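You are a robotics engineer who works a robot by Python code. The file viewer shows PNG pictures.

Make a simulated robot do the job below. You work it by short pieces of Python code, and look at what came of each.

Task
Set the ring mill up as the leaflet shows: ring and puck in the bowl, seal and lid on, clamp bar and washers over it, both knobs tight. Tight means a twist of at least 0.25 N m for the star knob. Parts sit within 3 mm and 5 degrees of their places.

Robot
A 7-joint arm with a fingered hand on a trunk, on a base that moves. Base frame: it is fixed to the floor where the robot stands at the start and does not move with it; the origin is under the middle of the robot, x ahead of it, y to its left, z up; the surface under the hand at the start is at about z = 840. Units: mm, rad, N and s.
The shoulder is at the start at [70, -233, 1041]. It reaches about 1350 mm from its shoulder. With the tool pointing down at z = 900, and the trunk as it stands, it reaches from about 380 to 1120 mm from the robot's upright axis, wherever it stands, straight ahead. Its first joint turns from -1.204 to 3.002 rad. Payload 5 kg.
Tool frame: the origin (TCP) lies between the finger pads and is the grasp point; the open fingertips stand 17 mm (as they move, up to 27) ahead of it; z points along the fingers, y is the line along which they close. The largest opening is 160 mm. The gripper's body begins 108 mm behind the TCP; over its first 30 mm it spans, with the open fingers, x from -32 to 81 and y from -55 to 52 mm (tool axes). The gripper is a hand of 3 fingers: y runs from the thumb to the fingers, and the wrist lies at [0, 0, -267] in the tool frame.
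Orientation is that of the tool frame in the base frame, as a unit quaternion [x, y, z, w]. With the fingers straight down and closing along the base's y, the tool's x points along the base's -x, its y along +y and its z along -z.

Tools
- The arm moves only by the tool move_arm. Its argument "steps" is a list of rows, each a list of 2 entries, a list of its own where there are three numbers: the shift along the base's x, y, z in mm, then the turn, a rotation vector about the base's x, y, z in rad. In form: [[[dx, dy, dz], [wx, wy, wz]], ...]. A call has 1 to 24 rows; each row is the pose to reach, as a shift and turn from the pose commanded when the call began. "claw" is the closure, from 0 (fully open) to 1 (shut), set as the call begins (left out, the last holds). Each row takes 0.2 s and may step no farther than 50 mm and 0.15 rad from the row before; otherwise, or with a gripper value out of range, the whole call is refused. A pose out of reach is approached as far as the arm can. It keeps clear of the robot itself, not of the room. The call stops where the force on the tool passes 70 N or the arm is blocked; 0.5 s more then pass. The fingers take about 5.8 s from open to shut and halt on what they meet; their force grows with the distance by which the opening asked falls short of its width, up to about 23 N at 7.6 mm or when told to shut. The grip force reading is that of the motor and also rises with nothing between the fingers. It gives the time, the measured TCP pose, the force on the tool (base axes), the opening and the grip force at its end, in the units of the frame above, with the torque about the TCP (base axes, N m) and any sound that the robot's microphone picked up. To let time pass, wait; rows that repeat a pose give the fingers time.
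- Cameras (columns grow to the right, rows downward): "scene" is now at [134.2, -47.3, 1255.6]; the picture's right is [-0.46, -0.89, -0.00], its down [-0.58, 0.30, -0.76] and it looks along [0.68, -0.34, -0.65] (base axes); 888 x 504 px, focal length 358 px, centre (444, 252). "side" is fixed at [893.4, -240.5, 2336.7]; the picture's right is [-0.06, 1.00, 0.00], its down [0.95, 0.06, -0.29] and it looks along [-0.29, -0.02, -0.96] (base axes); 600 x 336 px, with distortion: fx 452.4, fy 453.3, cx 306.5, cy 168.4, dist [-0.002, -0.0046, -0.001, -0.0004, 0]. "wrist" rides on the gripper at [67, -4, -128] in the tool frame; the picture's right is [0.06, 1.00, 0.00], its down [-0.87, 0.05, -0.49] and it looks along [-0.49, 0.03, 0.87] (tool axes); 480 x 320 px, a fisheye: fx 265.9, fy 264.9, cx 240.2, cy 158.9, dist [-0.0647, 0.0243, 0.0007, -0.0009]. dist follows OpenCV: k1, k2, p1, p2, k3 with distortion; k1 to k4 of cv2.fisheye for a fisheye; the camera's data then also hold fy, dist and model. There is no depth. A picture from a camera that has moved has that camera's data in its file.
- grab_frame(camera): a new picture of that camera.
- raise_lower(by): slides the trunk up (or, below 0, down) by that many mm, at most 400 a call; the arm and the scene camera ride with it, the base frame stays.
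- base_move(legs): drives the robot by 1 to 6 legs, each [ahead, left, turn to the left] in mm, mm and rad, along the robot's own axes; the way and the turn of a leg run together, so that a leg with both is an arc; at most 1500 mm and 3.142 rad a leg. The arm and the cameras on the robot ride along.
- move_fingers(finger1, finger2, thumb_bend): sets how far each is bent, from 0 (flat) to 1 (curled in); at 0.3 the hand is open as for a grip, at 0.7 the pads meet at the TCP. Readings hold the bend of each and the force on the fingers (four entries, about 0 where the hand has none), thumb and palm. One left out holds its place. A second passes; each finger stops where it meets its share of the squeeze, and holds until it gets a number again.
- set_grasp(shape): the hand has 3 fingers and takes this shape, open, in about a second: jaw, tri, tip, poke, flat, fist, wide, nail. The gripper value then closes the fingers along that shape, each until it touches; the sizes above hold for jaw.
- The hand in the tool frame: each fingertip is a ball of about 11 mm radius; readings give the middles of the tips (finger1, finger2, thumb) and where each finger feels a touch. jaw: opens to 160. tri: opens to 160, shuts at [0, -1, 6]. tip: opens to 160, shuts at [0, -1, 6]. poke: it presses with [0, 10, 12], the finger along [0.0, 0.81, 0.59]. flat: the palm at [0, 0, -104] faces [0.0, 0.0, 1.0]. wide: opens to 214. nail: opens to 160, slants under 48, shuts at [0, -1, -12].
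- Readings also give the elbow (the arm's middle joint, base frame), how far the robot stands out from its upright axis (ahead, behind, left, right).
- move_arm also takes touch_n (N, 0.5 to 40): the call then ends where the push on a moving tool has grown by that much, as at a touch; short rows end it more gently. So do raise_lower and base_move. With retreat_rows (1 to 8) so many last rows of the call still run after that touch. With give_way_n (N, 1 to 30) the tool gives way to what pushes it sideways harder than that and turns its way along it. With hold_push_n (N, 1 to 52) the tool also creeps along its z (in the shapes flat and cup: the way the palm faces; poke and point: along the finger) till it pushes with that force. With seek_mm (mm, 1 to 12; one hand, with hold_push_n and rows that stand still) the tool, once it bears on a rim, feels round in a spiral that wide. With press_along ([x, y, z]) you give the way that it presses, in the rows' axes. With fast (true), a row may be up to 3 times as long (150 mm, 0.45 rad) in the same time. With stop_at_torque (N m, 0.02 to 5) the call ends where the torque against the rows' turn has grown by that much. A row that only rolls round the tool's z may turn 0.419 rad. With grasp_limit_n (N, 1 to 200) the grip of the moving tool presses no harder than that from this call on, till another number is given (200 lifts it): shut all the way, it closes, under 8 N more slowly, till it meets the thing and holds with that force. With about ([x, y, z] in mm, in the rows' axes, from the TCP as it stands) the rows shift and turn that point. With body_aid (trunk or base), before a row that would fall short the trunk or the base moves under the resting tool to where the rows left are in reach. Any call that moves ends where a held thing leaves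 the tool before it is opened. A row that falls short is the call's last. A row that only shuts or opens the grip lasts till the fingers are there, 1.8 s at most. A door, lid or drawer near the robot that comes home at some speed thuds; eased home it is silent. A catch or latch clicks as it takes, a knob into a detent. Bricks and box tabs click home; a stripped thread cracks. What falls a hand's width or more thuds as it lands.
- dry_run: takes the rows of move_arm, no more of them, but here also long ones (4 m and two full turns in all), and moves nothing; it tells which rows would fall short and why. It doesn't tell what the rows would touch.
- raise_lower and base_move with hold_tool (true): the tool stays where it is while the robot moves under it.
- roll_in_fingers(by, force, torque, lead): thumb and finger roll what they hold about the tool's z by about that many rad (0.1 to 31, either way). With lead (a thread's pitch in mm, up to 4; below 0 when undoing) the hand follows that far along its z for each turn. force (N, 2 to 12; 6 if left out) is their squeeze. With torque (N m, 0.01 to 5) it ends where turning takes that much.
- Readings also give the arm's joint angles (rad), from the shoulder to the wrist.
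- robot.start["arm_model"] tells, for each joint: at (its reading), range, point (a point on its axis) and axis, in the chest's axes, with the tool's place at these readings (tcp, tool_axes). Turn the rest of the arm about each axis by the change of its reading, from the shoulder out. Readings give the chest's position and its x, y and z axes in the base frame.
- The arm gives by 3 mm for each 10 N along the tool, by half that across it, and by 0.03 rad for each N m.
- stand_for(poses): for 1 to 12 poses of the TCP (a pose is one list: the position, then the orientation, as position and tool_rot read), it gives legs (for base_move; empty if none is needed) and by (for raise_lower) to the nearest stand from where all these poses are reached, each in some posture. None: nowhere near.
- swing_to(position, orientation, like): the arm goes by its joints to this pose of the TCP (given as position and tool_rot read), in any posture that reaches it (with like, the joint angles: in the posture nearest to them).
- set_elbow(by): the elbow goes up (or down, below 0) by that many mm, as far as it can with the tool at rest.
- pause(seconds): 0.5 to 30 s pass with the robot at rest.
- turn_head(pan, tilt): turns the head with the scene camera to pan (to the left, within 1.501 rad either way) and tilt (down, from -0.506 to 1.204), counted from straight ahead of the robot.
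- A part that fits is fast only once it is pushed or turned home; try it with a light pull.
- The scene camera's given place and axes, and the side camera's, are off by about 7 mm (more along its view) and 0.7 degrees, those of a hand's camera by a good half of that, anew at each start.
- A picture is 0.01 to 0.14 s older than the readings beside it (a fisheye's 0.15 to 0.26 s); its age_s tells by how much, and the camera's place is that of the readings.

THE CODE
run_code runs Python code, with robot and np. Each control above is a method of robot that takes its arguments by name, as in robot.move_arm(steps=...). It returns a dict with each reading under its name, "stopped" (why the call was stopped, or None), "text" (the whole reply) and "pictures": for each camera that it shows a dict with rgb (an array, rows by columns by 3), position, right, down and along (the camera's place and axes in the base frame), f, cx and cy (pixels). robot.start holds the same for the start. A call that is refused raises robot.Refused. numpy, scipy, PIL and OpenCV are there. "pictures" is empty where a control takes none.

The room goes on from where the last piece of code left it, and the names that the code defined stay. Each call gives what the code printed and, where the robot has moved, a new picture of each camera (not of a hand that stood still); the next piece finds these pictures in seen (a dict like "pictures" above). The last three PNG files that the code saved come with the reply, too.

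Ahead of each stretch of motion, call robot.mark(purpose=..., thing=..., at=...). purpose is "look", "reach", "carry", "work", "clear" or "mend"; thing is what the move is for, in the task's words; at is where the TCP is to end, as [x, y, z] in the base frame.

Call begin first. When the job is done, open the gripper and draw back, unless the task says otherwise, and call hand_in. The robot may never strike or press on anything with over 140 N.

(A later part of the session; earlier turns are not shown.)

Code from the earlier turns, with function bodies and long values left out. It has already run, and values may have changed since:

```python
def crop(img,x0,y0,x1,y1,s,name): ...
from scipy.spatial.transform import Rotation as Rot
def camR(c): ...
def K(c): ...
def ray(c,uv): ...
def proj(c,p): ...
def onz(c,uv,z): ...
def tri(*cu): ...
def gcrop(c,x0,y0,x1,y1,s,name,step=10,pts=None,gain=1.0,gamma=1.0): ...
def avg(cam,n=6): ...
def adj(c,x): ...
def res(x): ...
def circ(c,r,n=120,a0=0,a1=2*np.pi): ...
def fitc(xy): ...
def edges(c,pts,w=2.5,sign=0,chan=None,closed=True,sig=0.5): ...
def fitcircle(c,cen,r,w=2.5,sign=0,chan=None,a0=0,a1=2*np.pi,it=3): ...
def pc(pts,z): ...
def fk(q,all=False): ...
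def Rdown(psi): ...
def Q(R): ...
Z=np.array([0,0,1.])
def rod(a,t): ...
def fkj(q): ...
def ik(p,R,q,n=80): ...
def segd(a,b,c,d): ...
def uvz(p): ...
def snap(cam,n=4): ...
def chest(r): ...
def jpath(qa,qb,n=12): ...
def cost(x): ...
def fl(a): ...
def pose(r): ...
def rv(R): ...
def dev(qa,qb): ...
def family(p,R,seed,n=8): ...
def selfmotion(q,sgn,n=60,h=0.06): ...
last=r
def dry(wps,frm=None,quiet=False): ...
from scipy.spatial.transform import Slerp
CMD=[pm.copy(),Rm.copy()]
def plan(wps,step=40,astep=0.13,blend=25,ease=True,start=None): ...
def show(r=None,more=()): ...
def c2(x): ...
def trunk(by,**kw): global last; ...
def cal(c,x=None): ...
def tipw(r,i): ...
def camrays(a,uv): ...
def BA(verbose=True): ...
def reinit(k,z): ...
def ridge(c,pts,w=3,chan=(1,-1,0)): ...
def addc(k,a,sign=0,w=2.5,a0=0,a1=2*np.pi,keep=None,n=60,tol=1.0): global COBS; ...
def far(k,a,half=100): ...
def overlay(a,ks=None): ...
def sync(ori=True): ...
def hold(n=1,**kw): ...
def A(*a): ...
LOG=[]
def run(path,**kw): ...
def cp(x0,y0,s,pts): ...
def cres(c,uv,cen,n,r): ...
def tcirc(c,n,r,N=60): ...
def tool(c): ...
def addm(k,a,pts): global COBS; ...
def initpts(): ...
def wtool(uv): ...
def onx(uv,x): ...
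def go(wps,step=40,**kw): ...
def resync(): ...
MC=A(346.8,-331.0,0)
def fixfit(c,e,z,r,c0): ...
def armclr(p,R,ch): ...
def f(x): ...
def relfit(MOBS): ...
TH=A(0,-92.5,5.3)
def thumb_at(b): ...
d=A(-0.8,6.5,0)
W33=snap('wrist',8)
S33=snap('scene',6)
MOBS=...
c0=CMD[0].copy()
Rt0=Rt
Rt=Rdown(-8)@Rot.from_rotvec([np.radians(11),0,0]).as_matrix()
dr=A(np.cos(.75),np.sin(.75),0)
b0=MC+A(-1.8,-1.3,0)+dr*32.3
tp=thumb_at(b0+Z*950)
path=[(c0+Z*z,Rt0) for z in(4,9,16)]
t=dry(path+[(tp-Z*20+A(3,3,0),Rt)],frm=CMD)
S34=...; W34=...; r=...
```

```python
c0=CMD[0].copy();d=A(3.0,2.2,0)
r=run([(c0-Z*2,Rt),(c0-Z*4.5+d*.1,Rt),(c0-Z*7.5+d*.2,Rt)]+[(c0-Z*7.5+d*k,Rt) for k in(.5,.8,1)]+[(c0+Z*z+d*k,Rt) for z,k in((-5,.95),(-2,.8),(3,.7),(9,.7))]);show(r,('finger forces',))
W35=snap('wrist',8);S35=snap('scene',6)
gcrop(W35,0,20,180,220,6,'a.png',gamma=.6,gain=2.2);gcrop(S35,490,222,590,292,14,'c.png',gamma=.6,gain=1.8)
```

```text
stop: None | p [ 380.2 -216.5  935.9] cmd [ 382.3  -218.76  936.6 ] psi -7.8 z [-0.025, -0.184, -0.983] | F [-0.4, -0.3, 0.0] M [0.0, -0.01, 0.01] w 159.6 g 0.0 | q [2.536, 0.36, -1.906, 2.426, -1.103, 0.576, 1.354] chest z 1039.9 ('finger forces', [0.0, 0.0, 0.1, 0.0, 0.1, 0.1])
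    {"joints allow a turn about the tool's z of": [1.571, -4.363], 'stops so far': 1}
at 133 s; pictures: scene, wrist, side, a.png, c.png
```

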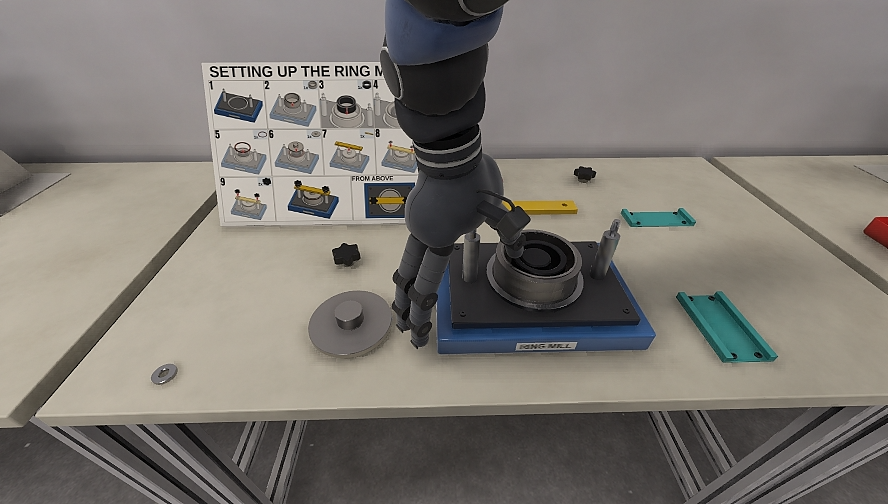

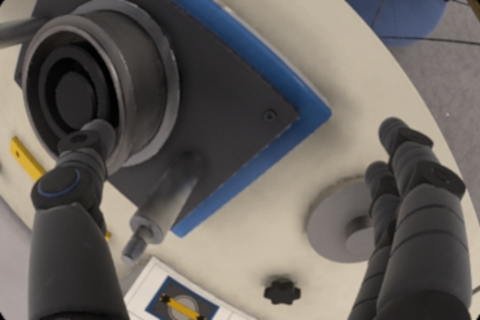

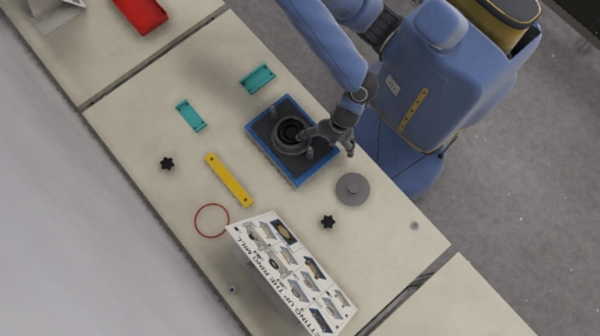

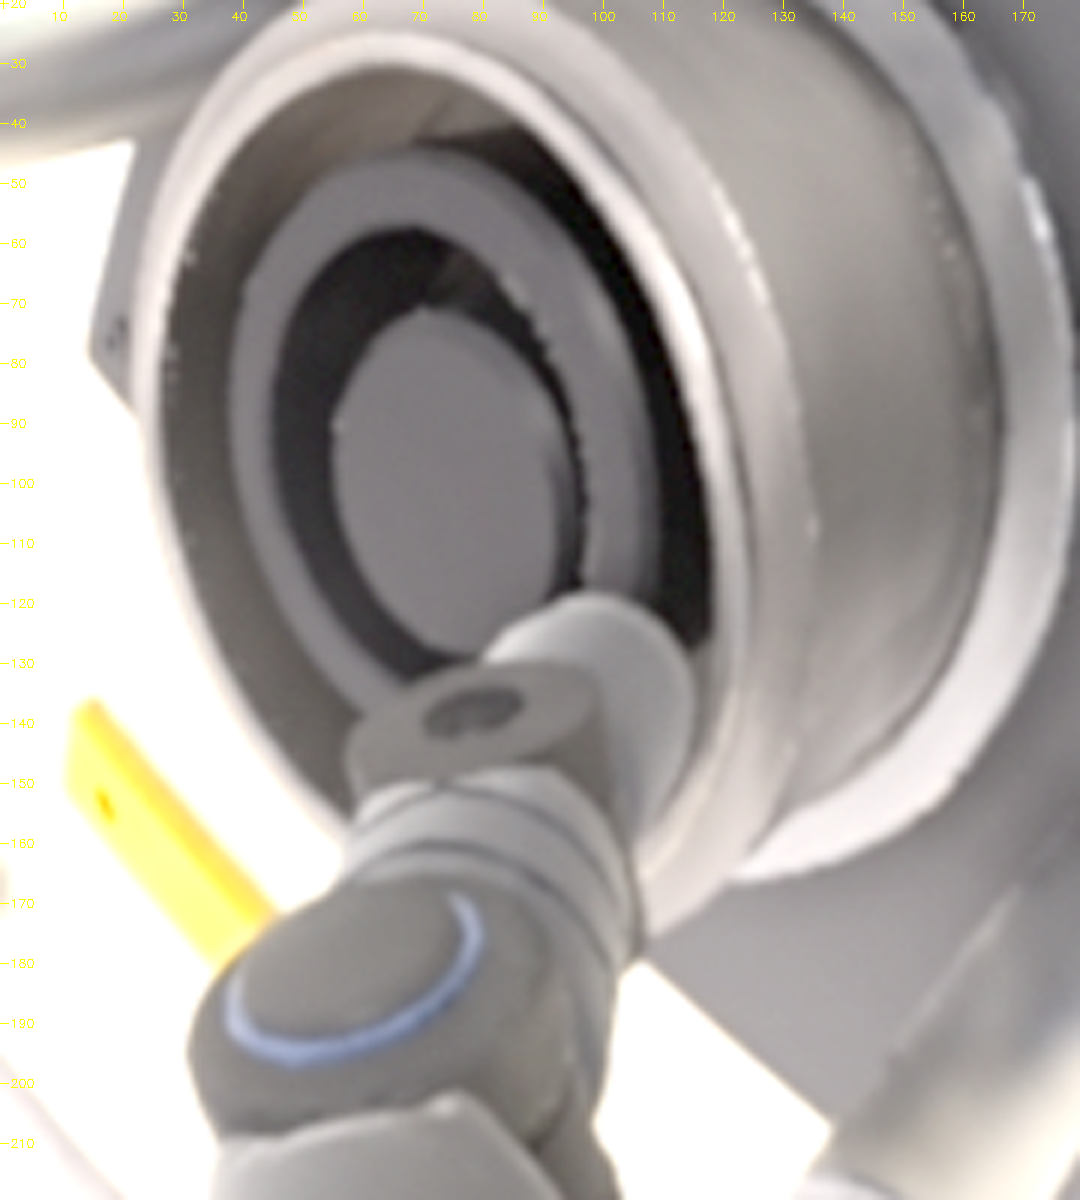

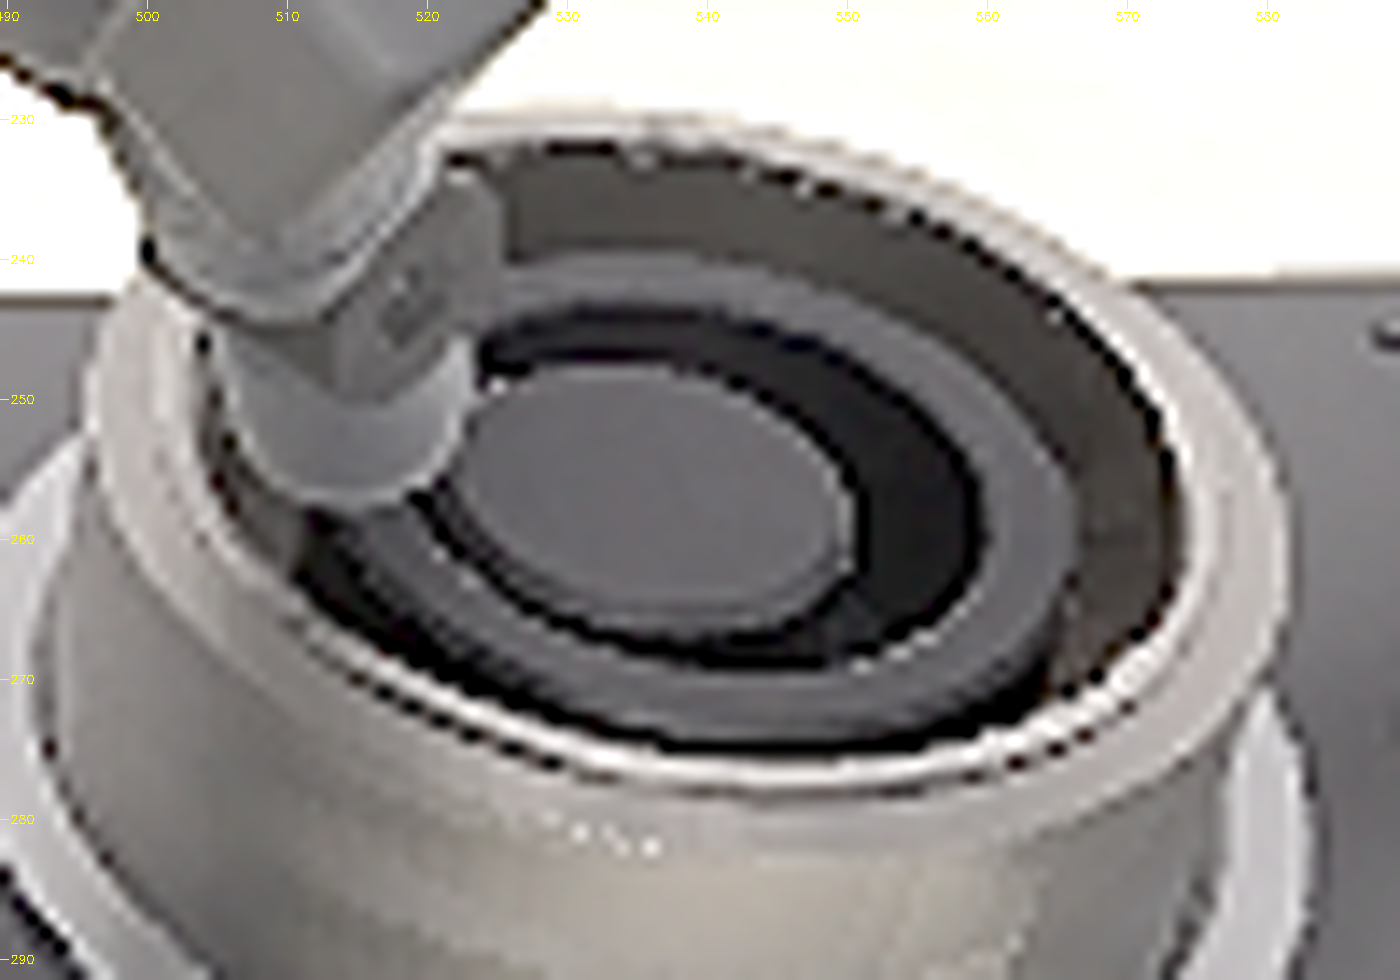

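```python
print(last['fingertips'],last['bend'],LOG[-2]['fingertips'])
MOBS=[m for m in MOBS if not m[0].startswith('pk')]
M35=[('lip',W35,cp(0,20,6,[(390,66),(310,85),(235,160),(180,280),(160,420),(178,550),(235,680),(310,790),(470,88),(560,160),(635,275),(690,420),(712,560),(705,700)])),
('ri',W35,cp(0,20,6,[(405,226),(345,248),(295,315),(272,420),(290,530),(335,620),(470,250),(530,315),(575,420),(586,520)])),
('pks',W35,cp(0,20,6,[(430,305),(485,325),(535,380),(570,470),(380,330)])),('pk',W35,cp(0,20,6,[(332,450),(345,540),(385,612),(440,652)])),
('lip',S35,cp(490,222,14,[(192,390),(580,137),(780,160),(960,236),(1100,331),(1170,436),(1188,536),(1160,634),(1070,710),(940,752),(790,762),(610,742),(440,686),(290,586)])),
('ri',S35,cp(490,222,14,[(620,300),(790,330),(900,398),(970,478),(988,545),(952,626),(860,668),(750,672),(620,658),(500,606),(425,533)])),
('pks',S35,cp(490,222,14,[(856,525),(835,585),(780,620),(700,634),(610,620),(520,583),(450,520)])),('pk',S35,cp(490,222,14,[(820,450),(750,395),(660,368),(560,368)]))]
x=relfit(MOBS+M35)
c=snap('wrist',1);gcrop(np.r_[W34['rgb'][90:260,:200],W35['rgb'][90:260,:200],c['rgb'][90:260,:200]],0,0,200,510,2.5,'a.png',gamma=.6,step=20)
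```

```text
[[14.8, 91.4, 5.8], [-14.9, 89.9, 6.2], [0.2, -89.2, 6.1]] [0.3, 0.3, 0.3] [[14.8, 91.4, 5.8], [-14.9, 89.9, 6.2], [0.0, -93.5, 3.4]]
lip 0 -0.15 0.47; ri 0 -0.16 0.46; ro 0 0.35 0.41; lip 1 0.22 0.79; ro 1 -0.31 0.30; ri 1 0.23 0.34; lip 2 0.07 0.63; ro 2 -0.38 0.40; ri 2 0.36 0.37; lip 3 -0.09 0.51; ro 3 -0.08 0.31; ri 3 0.55 0.36; lip 4 0.24 0.46; ro 4 -0.36 0.28; lip 5 0.01 0.62; ro 5 0.15 0.30; ri 5 0.36 0.73; lip 6 -0.18 0.58; ro 6 0.59 0.54; ri 6 -0.38 0.44; lip 7 -0.15 0.21; ro 7 1.00 0.38; ri 7 -0.40 0.27; lip 8 -0.00 0.47; ri 8 -0.05 0.59; lip 9 -0.20 0.65; ri 9 -0.25 0.37; pks 9 0.57 0.29; pk 9 0.94 0.45; lip 10 -0.01 0.58; ri 10 0.18 0.72; pks 10 -0.36 0.30; pk 10 -0.17 0.16; 
lip z,r [935.59  48.94] ring [-1.75 -1.3  37.4  28.96] puck [1.02 1.63] 
 [[-0.05 -1.05  2.11]
 [ 0.49 -0.49 -0.44]
 [ 0.16 -0.94 -0.15]
 [ 0.32  0.96 -2.35]
 [ 0.5  -0.2  -0.54]
 [ 0.53 -0.38 -0.55]
 [-2.18  1.04 -0.23]
 [-0.37  1.    0.06]
 [ 0.15  0.24 -0.12]
 [ 0.32  2.31  0.33]
 [-0.03  0.28 -0.17]]
at 133 s; pictures: a.png
```

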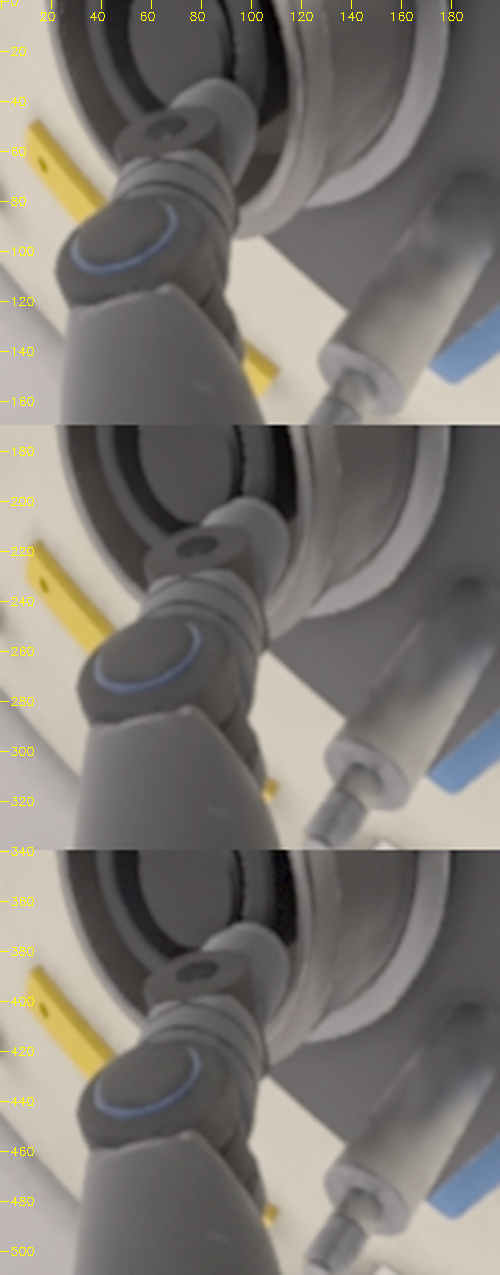

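```python
def ringS(c):
    cc=cal(c)
    e=edges(cc,circ(MC+Z*935.6,48.9,70,np.radians(100),np.radians(330)),2.5,1);l,_=fixfit(cc,e,935.6,48.9,MC)
    e=edges(cc,circ(l-Z*6.6,29,70,np.radians(110),np.radians(330)),2.8,1);g,_=fixfit(cc,e,929,29,MC)
    return (g-l)[:2]
g0=ringS(S35);print(g0,ringS(S34),ringS(S33))
r=run([(c0+Z*z,Rt) for z in(6,3,1,-1,-3,-5.5,-8)]+[(c0-Z*8.5+d*k,Rt) for k in(.3,.7,1.1,1.4)]);show(r,('finger forces','fingertips'))
g=ringS(snap('scene',4))-g0;print('moved',g,tipw(last,2)-MC)
for i in range(2):
    rem=A(2.0,1.2)-g
    if np.linalg.norm(rem)<.8 or np.linalg.norm((tipw(last,2)-MC)[:2])>36.5:break
    c1=CMD[0].copy();r=run([(c1+A(*rem,0)*k,Rt) for k in(.6,1.15)]);show(r,('finger forces','fingertips'))
    g=ringS(snap('scene',4))-g0;print('moved',g,tipw(last,2)-MC)
gcrop(snap('scene',6),490,222,590,292,14,'c.png',gamma=.6,gain=1.8)
```

```text
[-1.79 -1.5 ] [-1.63 -1.49] [-1.67 -2.08]
stop: None | p [ 382.8 -217.5  920.9] cmd [ 384.4  -217.22  919.1 ] psi -8.7 z [-0.03, -0.213, -0.977] | F [-3.9, -0.3, 12.2] M [-1.18, 0.15, -0.44] w 159.8 g 0.0 | q [2.524, 0.319, -1.918, 2.435, -1.103, 0.539, 1.395] chest z 1041.6 ('finger forces', [0.0, 0.0, 0.0, 0.0, 12.8, 0.0]) ('fingertips', [[14.8, 91.4, 5.8], [-14.9, 89.9, 6.2], [-0.5, -96.0, 2.9]])
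    {'touch': [None, None, [0.1, -93.5, 12.3]], "joints allow a turn about the tool's z of": [1.571, -4.363], 'stops so far': 1}
moved [0.23 0.  ] [ 22.27  20.13 938.73]
stop: None | p [ 385.9 -215.7  923.1] cmd [ 386.44 -215.84  919.1 ] psi -8.4 z [-0.032, -0.217, -0.976] | F [-3.2, -2.5, 12.7] M [-1.2, 0.17, -0.29] w 159.8 g 0.0 | q [2.524, 0.314, -1.916, 2.429, -1.107, 0.539, 1.393] chest z 1041.6 ('finger forces', [0.0, 0.0, 0.0, 0.0, 13.2, 0.0]) ('fingertips', [[14.8, 91.4, 5.8], [-14.9, 89.9, 6.2], [0.2, -94.4, 3.8]])
    {'touch': [None, None, [-0.4, -92.0, 12.6]], "joints allow a turn about the tool's z of": [1.571, -4.363], 'stops so far': 1}
moved [2.2  1.78] [ 25.28  23.4  940.09]
at 136 s; pictures: scene, wrist, side, c.png
```

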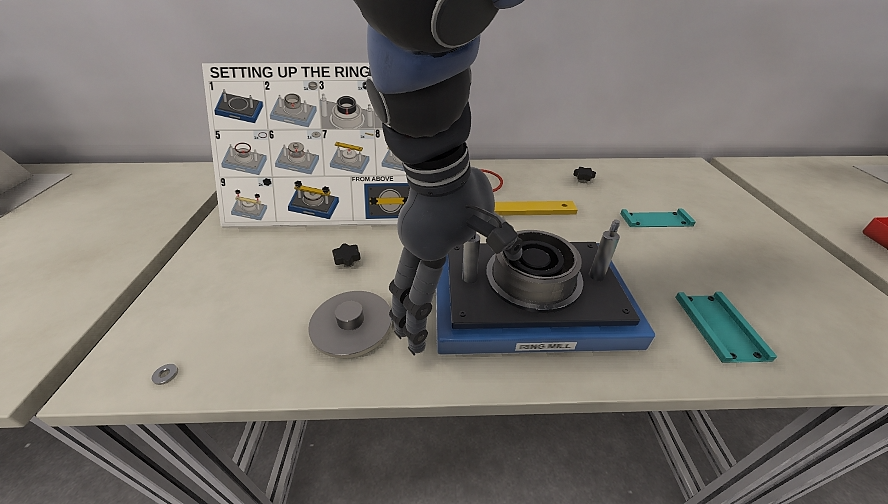

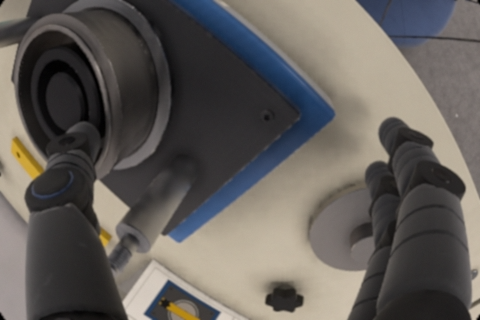

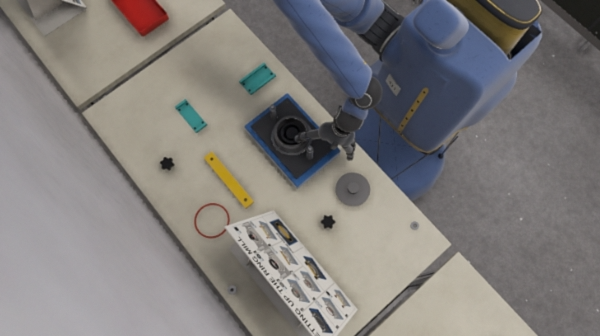

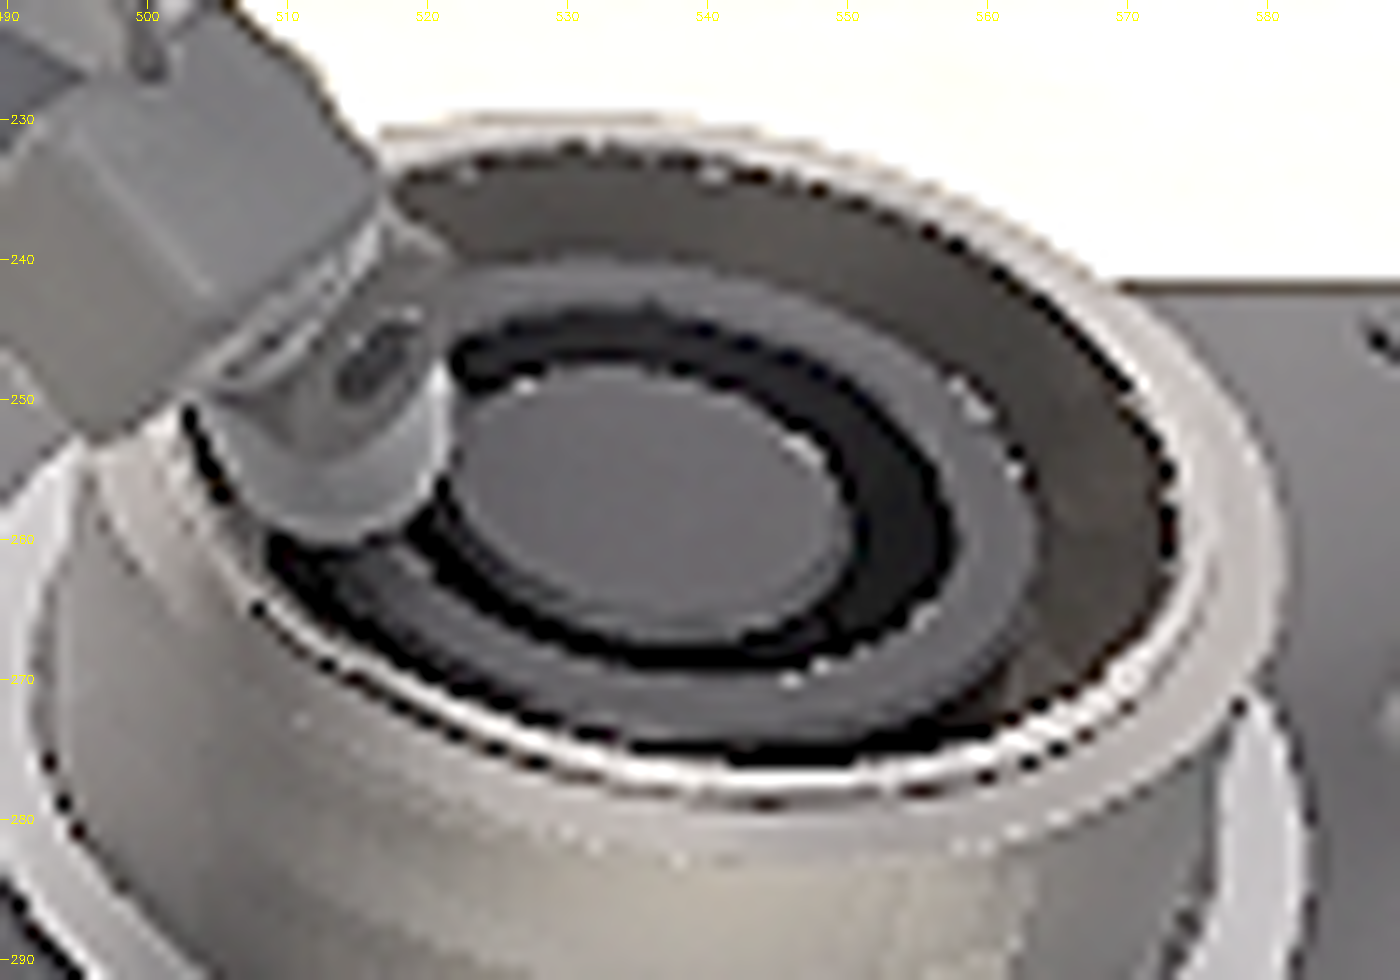

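```python
c1=CMD[0].copy();bk=A(-3,-4,0)
robot.mark(purpose='clear',thing='ring',at=[385,-320,1045])
path=[(c1+bk*k+Z*z,Rt) for k,z in((.4,1),(.7,4),(1,8),(1.1,14))]
path+=plan([(path[-1][0]+Z*70,Rt),(A(378,-262,1050),Rdown(-3)),(A(390,-330,1048),Rdown(0))],step=30,blend=12,start=path[-1])
r=run(path);show(r)
W36,S36=snap('wrist',8),snap('scene',6);print(ringS(S36))
gcrop(W36,160,0,320,130,9,'a.png',gamma=.6,gain=2);gcrop(S36,490,222,590,292,14,'c.png',gamma=.6,gain=1.8)
```

```text
stop: None | p [ 390.3 -329.3 1048.2] cmd [ 390. -330. 1048.] psi 0.1 z [0.002, 0.008, -1.0] | F [0.1, 0.8, -0.2] M [-0.03, -0.01, 0.01] w 159.3 g 0.1 | q [2.634, 0.579, -2.047, 2.171, -1.203, 0.801, 0.74] chest z 1039.6
    {"joints allow a turn about the tool's z of": [2.269, -3.84], 'stops so far': 1}
[2.33 2.8 ]
at 140 s; pictures: scene, wrist, side, a.png, c.png
```

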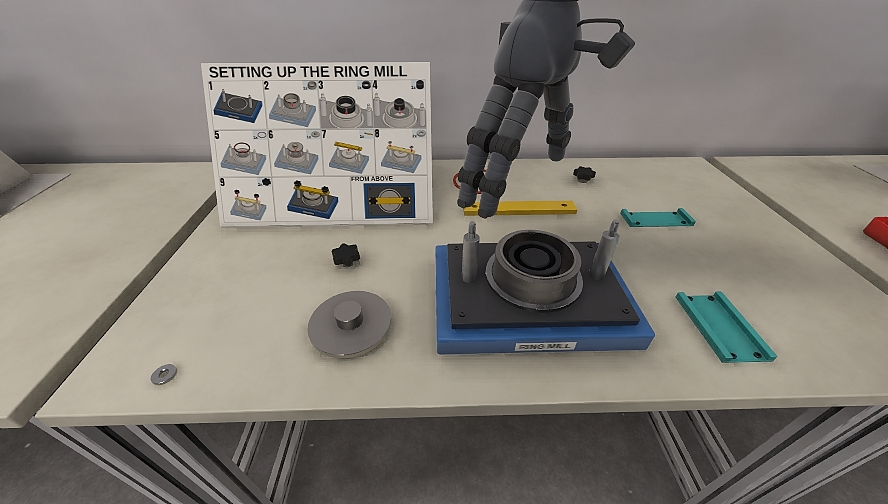

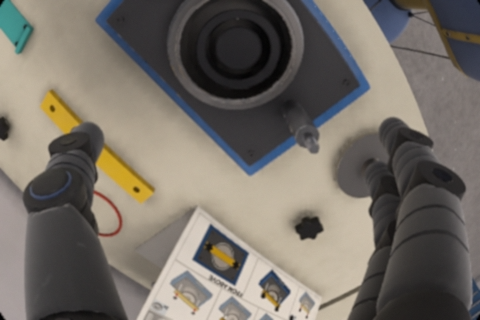

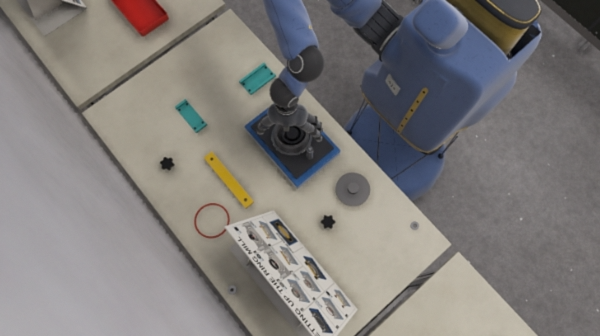

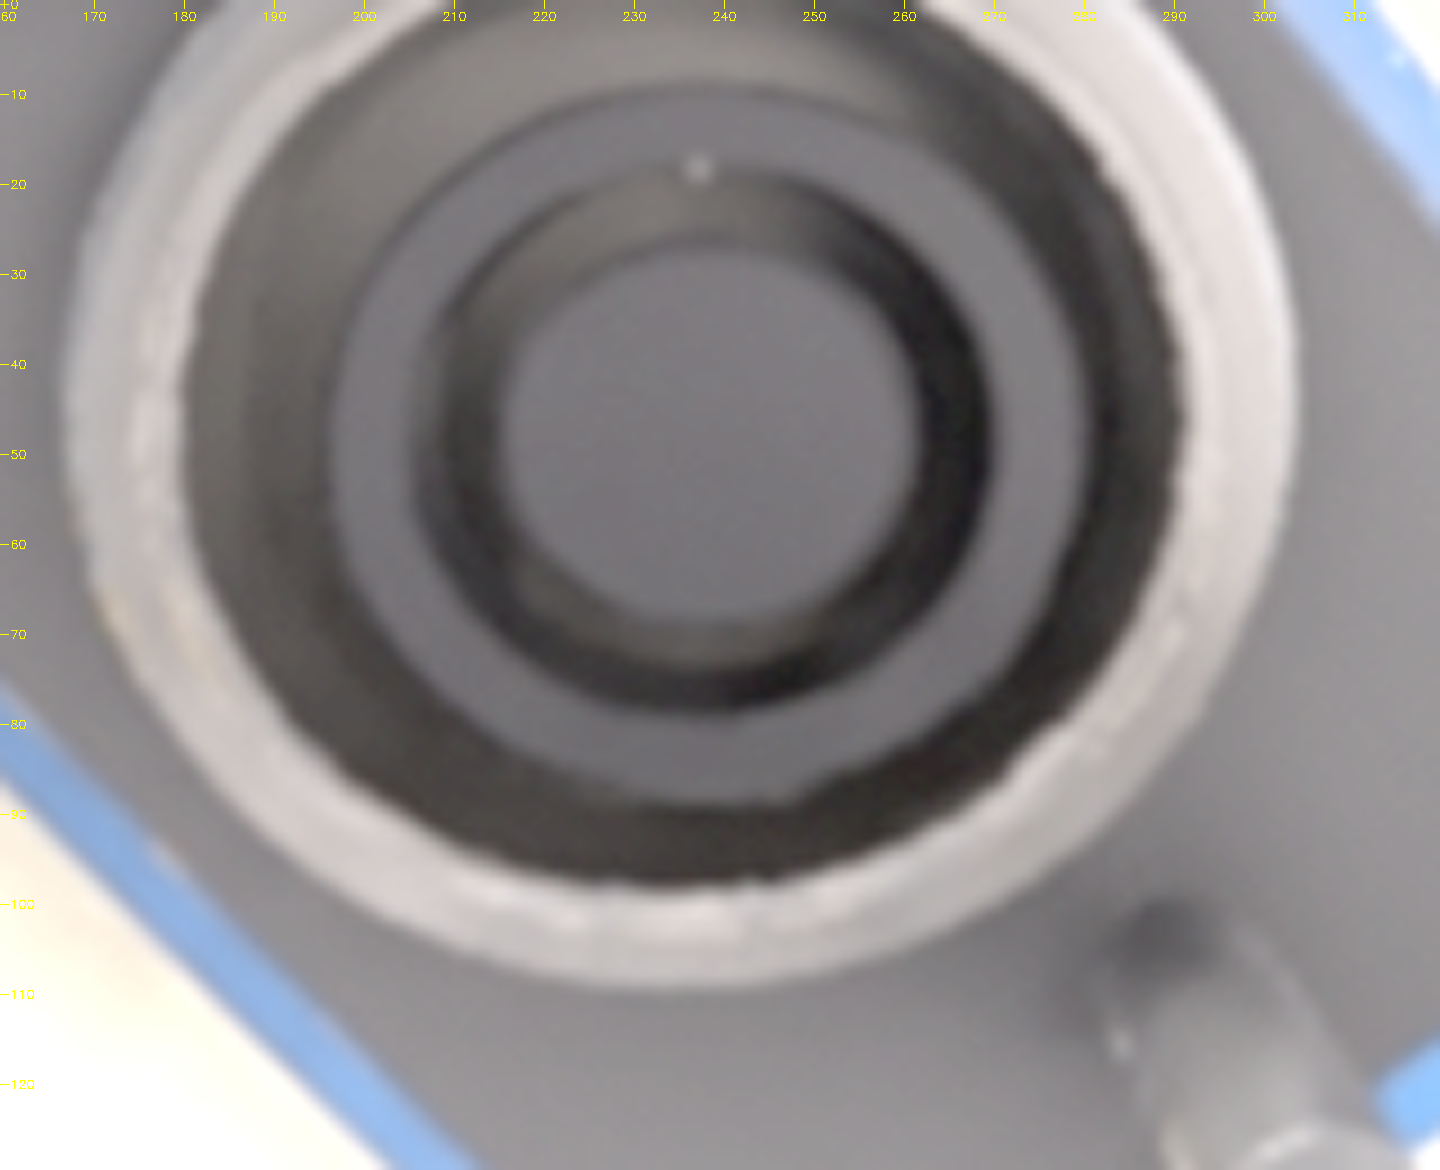

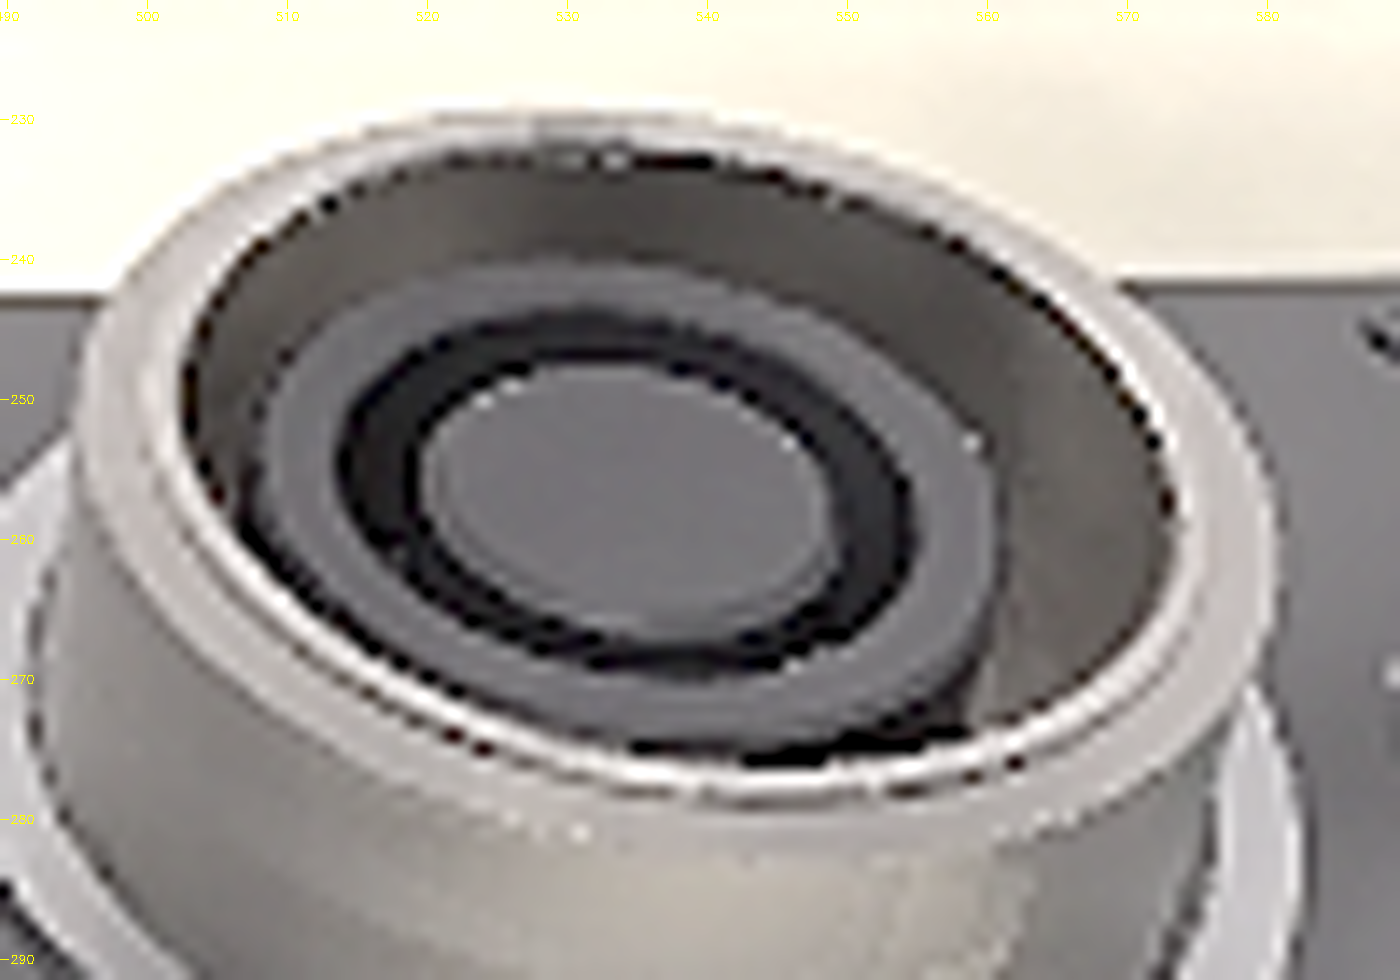

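```python
M36=[('lip',W36,cp(160,0,9,[(440,8),(320,95),(230,205),(184,380),(200,570),(280,720),(400,828),(520,875),(680,888),(830,868),(980,795),(1100,685),(1170,530),(1183,390),(1145,235),(1060,105),(940,10)])),
('ro',W36,cp(160,0,9,[(710,88),(540,125),(410,230),(333,440),(375,610),(480,735),(710,806),(900,755),(1030,630),(1090,440),(1040,255),(900,138)])),
('ri',W36,cp(160,0,9,[(705,162),(570,195),(470,275),(413,440),(450,580),(560,682),(705,715),(850,675),(955,570),(993,440),(955,298),(850,200)])),
('pks',W36,cp(160,0,9,[(708,238),(600,265),(502,430),(560,565),(708,628),(850,575),(920,430),(860,290)])),
('lip',S36,cp(490,222,14,[(178,390),(200,305),(290,212),(420,160),(580,142),(760,163),(950,240),(1090,335),(1160,440),(1180,530),(1150,640),(1060,715),(930,757),(780,768),(600,745),(430,688),(280,588),(205,495)])),
('ri',S36,cp(490,222,14,[(335,462),(362,385),(450,328),(590,306),(730,335),(840,400),(900,470),(915,540),(885,615),(800,662),(680,680),(560,662),(440,610),(365,540)])),
('pks',S36,cp(490,222,14,[(835,530),(810,592),(750,630),(670,642),(580,628),(490,585),(425,510)])),('pk',S36,cp(490,222,14,[(795,450),(730,395),(630,364),(540,372),(460,410)]))]
lipz=lambda x:None
for c in(W36,S36):
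    cc=cal(c);F={k:fitc(onz(cc,e,{'lip':935.6,'pks':927.6}.get(k,929)))[0] for k,c_,e in M36 if c_ is c and k!='pk'};print({k:v-A(*F['lip'][:2],0) for k,v in F.items()},F['lip'])
```

```text
{'lip': array([ 0.  ,  0.  , 48.66]), 'ro': array([ 3.03,  3.27, 37.49]), 'ri': array([ 2.23,  2.37, 28.71]), 'pks': array([ 1.43,  3.23, 20.54])} [ 348.37 -334.55   48.66]
{'lip': array([ 0.  ,  0.  , 48.93]), 'ri': array([ 2.52,  2.87, 28.85]), 'pks': array([ 1.36,  3.61, 20.48])} [ 346.67 -331.39   48.93]
at 140 s; pictures: none, as the robot has not moved
```

```python
NT=A(0,-51.6,18.1)
def Rn_(psi): return Rdown(psi)@Rot.from_rotvec([np.radians(-10),0,0]).as_matrix()
def partsS(c):
    cc=cal(c)
    e=edges(cc,circ(MC+Z*935.6,48.9,70,np.radians(120),np.radians(330)),2.5,1);l,_=fixfit(cc,e,935.6,48.9,MC);return l
Ra=Rn_(-20);dr=A(-.6,-.8,0);n0=MC+A(2.0,3.1,0)+dr*24.6
robot.mark(purpose='mend',thing='ring',at=fl(n0+Z*926-Ra@NT))
resync();path=plan([(n0+Z*1012-Ra@NT,Ra),n0+Z*942-Ra@NT],step=14,astep=.06,blend=6);t=dry(path+[(n0+Z*924-Ra@NT,Ra)])
if t.startswith('every'):
    r=run(path,claw=0.56);show(r,('fingertips',))
    resync();r=run(plan([(n0+Z*936-Ra@NT,Ra),n0+Z*922-Ra@NT],step=1.8,blend=0,ease=False),touch_n=2);show(r,('fingertips','finger forces'));p,R=pose(r);print(p+R@NT-MC,n0-MC)
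    W37,S37=snap('wrist',8),snap('scene',6)
    gcrop(W37,90,40,330,230,5.5,'a.png',gamma=.6,gain=2.2);gcrop(S37,490,212,590,292,14,'c.png',gamma=.6,gain=1.8)
```

```text
every row is in reach
stop: None | p [ 349.1 -302.8  968.5] cmd [ 350.35 -302.78  968.79] psi -19.9 z [0.055, 0.162, -0.985] | F [1.0, -0.6, -0.6] M [0.02, 0.01, 0.0] w 69.9 g 0.0 | q [2.515, 0.749, -2.009, 2.34, -1.082, 0.714, 1.213] chest z 1039.4 ('fingertips', [[14.5, 46.1, 6.5], [-15.7, 45.1, 6.4], [-0.1, -47.4, 5.2]])
    {"joints allow a turn about the tool's z of": [1.745, -4.189], 'stops so far': 1}
stop: stopped in row 11: the force on the tool changed by as much as was asked; the commanded pose now lies on the row's line, as far along as the tool got | p [ 351.1 -302.8  954.4] cmd [ 351.1 -302.8  954.4] psi -20.2 z [0.055, 0.158, -0.986] | F [0.6, 0.5, 2.2] M [-0.08, 0.01, -0.02] w 69.8 g 0.2 | q [2.489, 0.749, -2.011, 2.349, -1.079, 0.681, 1.225] chest z 1039.3 ('fingertips', [[14.5, 46.1, 6.5], [-15.7, 45.1, 6.4], [-0.1, -47.4, 5.2]]) ('finger forces', [0.1, 0.1, 0.0, 0.0, 1.5, 0.1])
    {'touch': [None, None, [0.0, -48.6, 16.6]], "joints allow a turn about the tool's z of": [1.745, -4.189], 'stops so far': 1, 'stopped in row 11': "the force on the tool changed by as much as was asked; the commanded pose now lies on the row's line, as far along as the tool got"}
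[-12.32 -16.66 927.92] [-12.76 -16.58   0.  ]
at 145 s; pictures: scene, wrist, side, a.png, c.png
```

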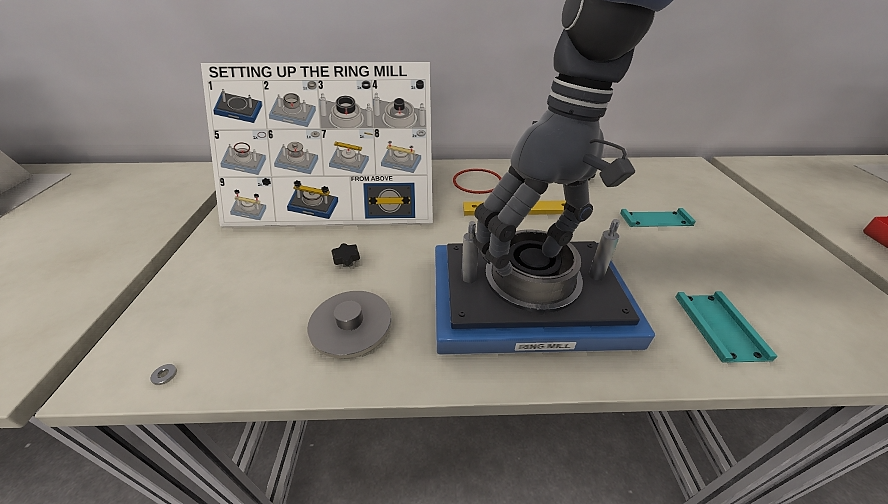

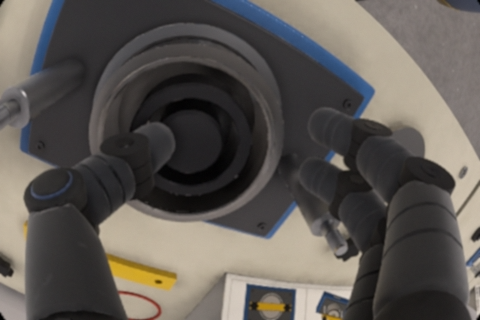

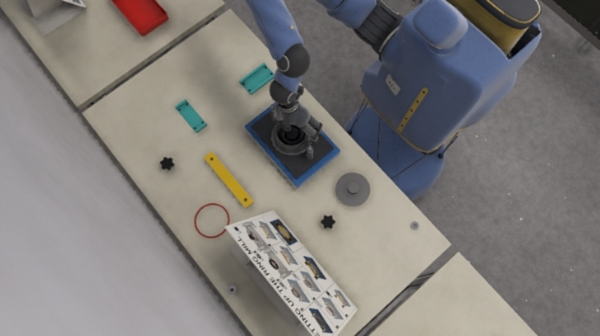

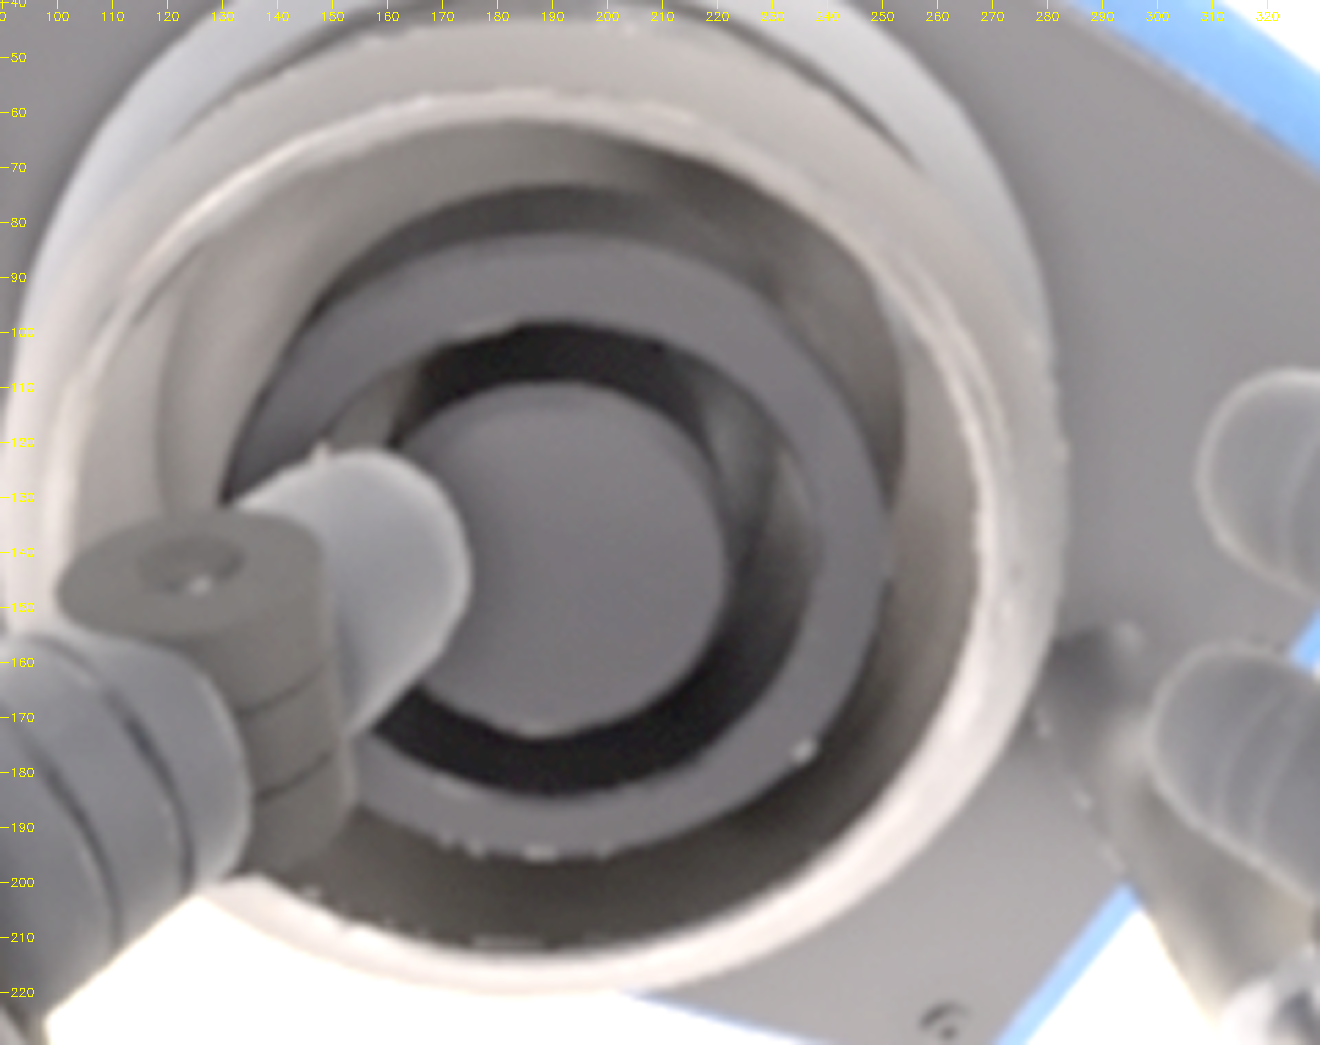

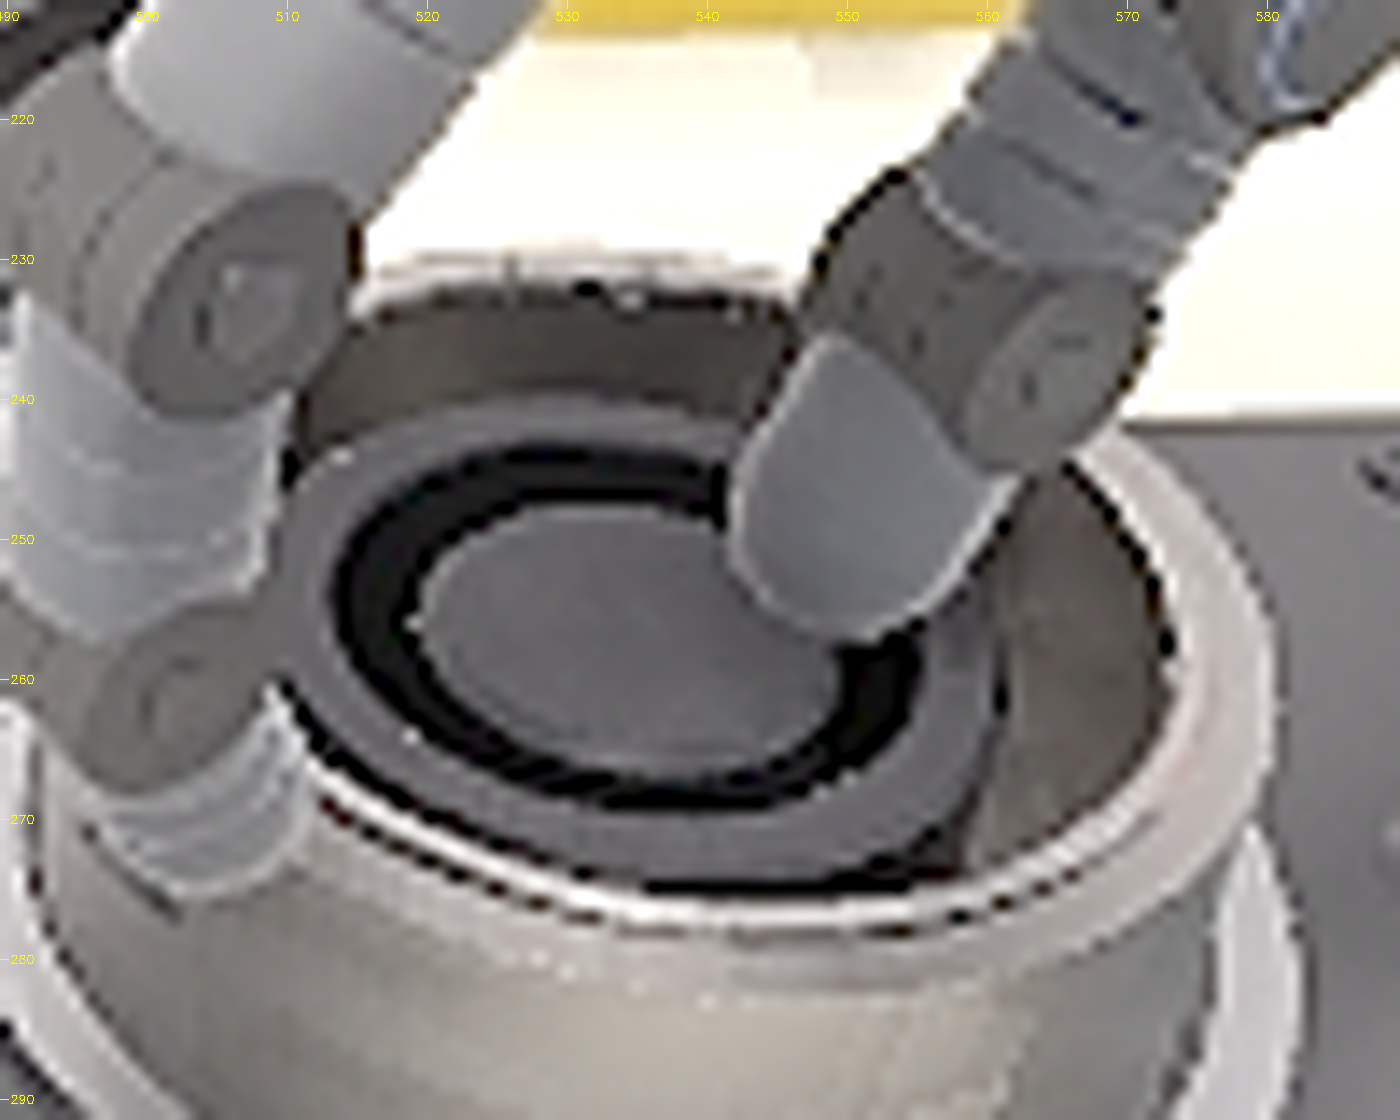

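```python
import inspect
cs=snap('scene');cw=snap('wrist')
pp=proj(cal(cs),[MC+Z*930])[0];print(pp)
gcrop(cs,pp[0]-60,pp[1]-60,pp[0]+60,pp[1]+50,8,'a.png')
gcrop(cw,60,20,420,320,3,'b.png',step=20)
print(ringS(cs))
```

```text
[536.47 255.4 ]
[2.05 2.1 ]
at 145 s; pictures: a.png, b.png
```

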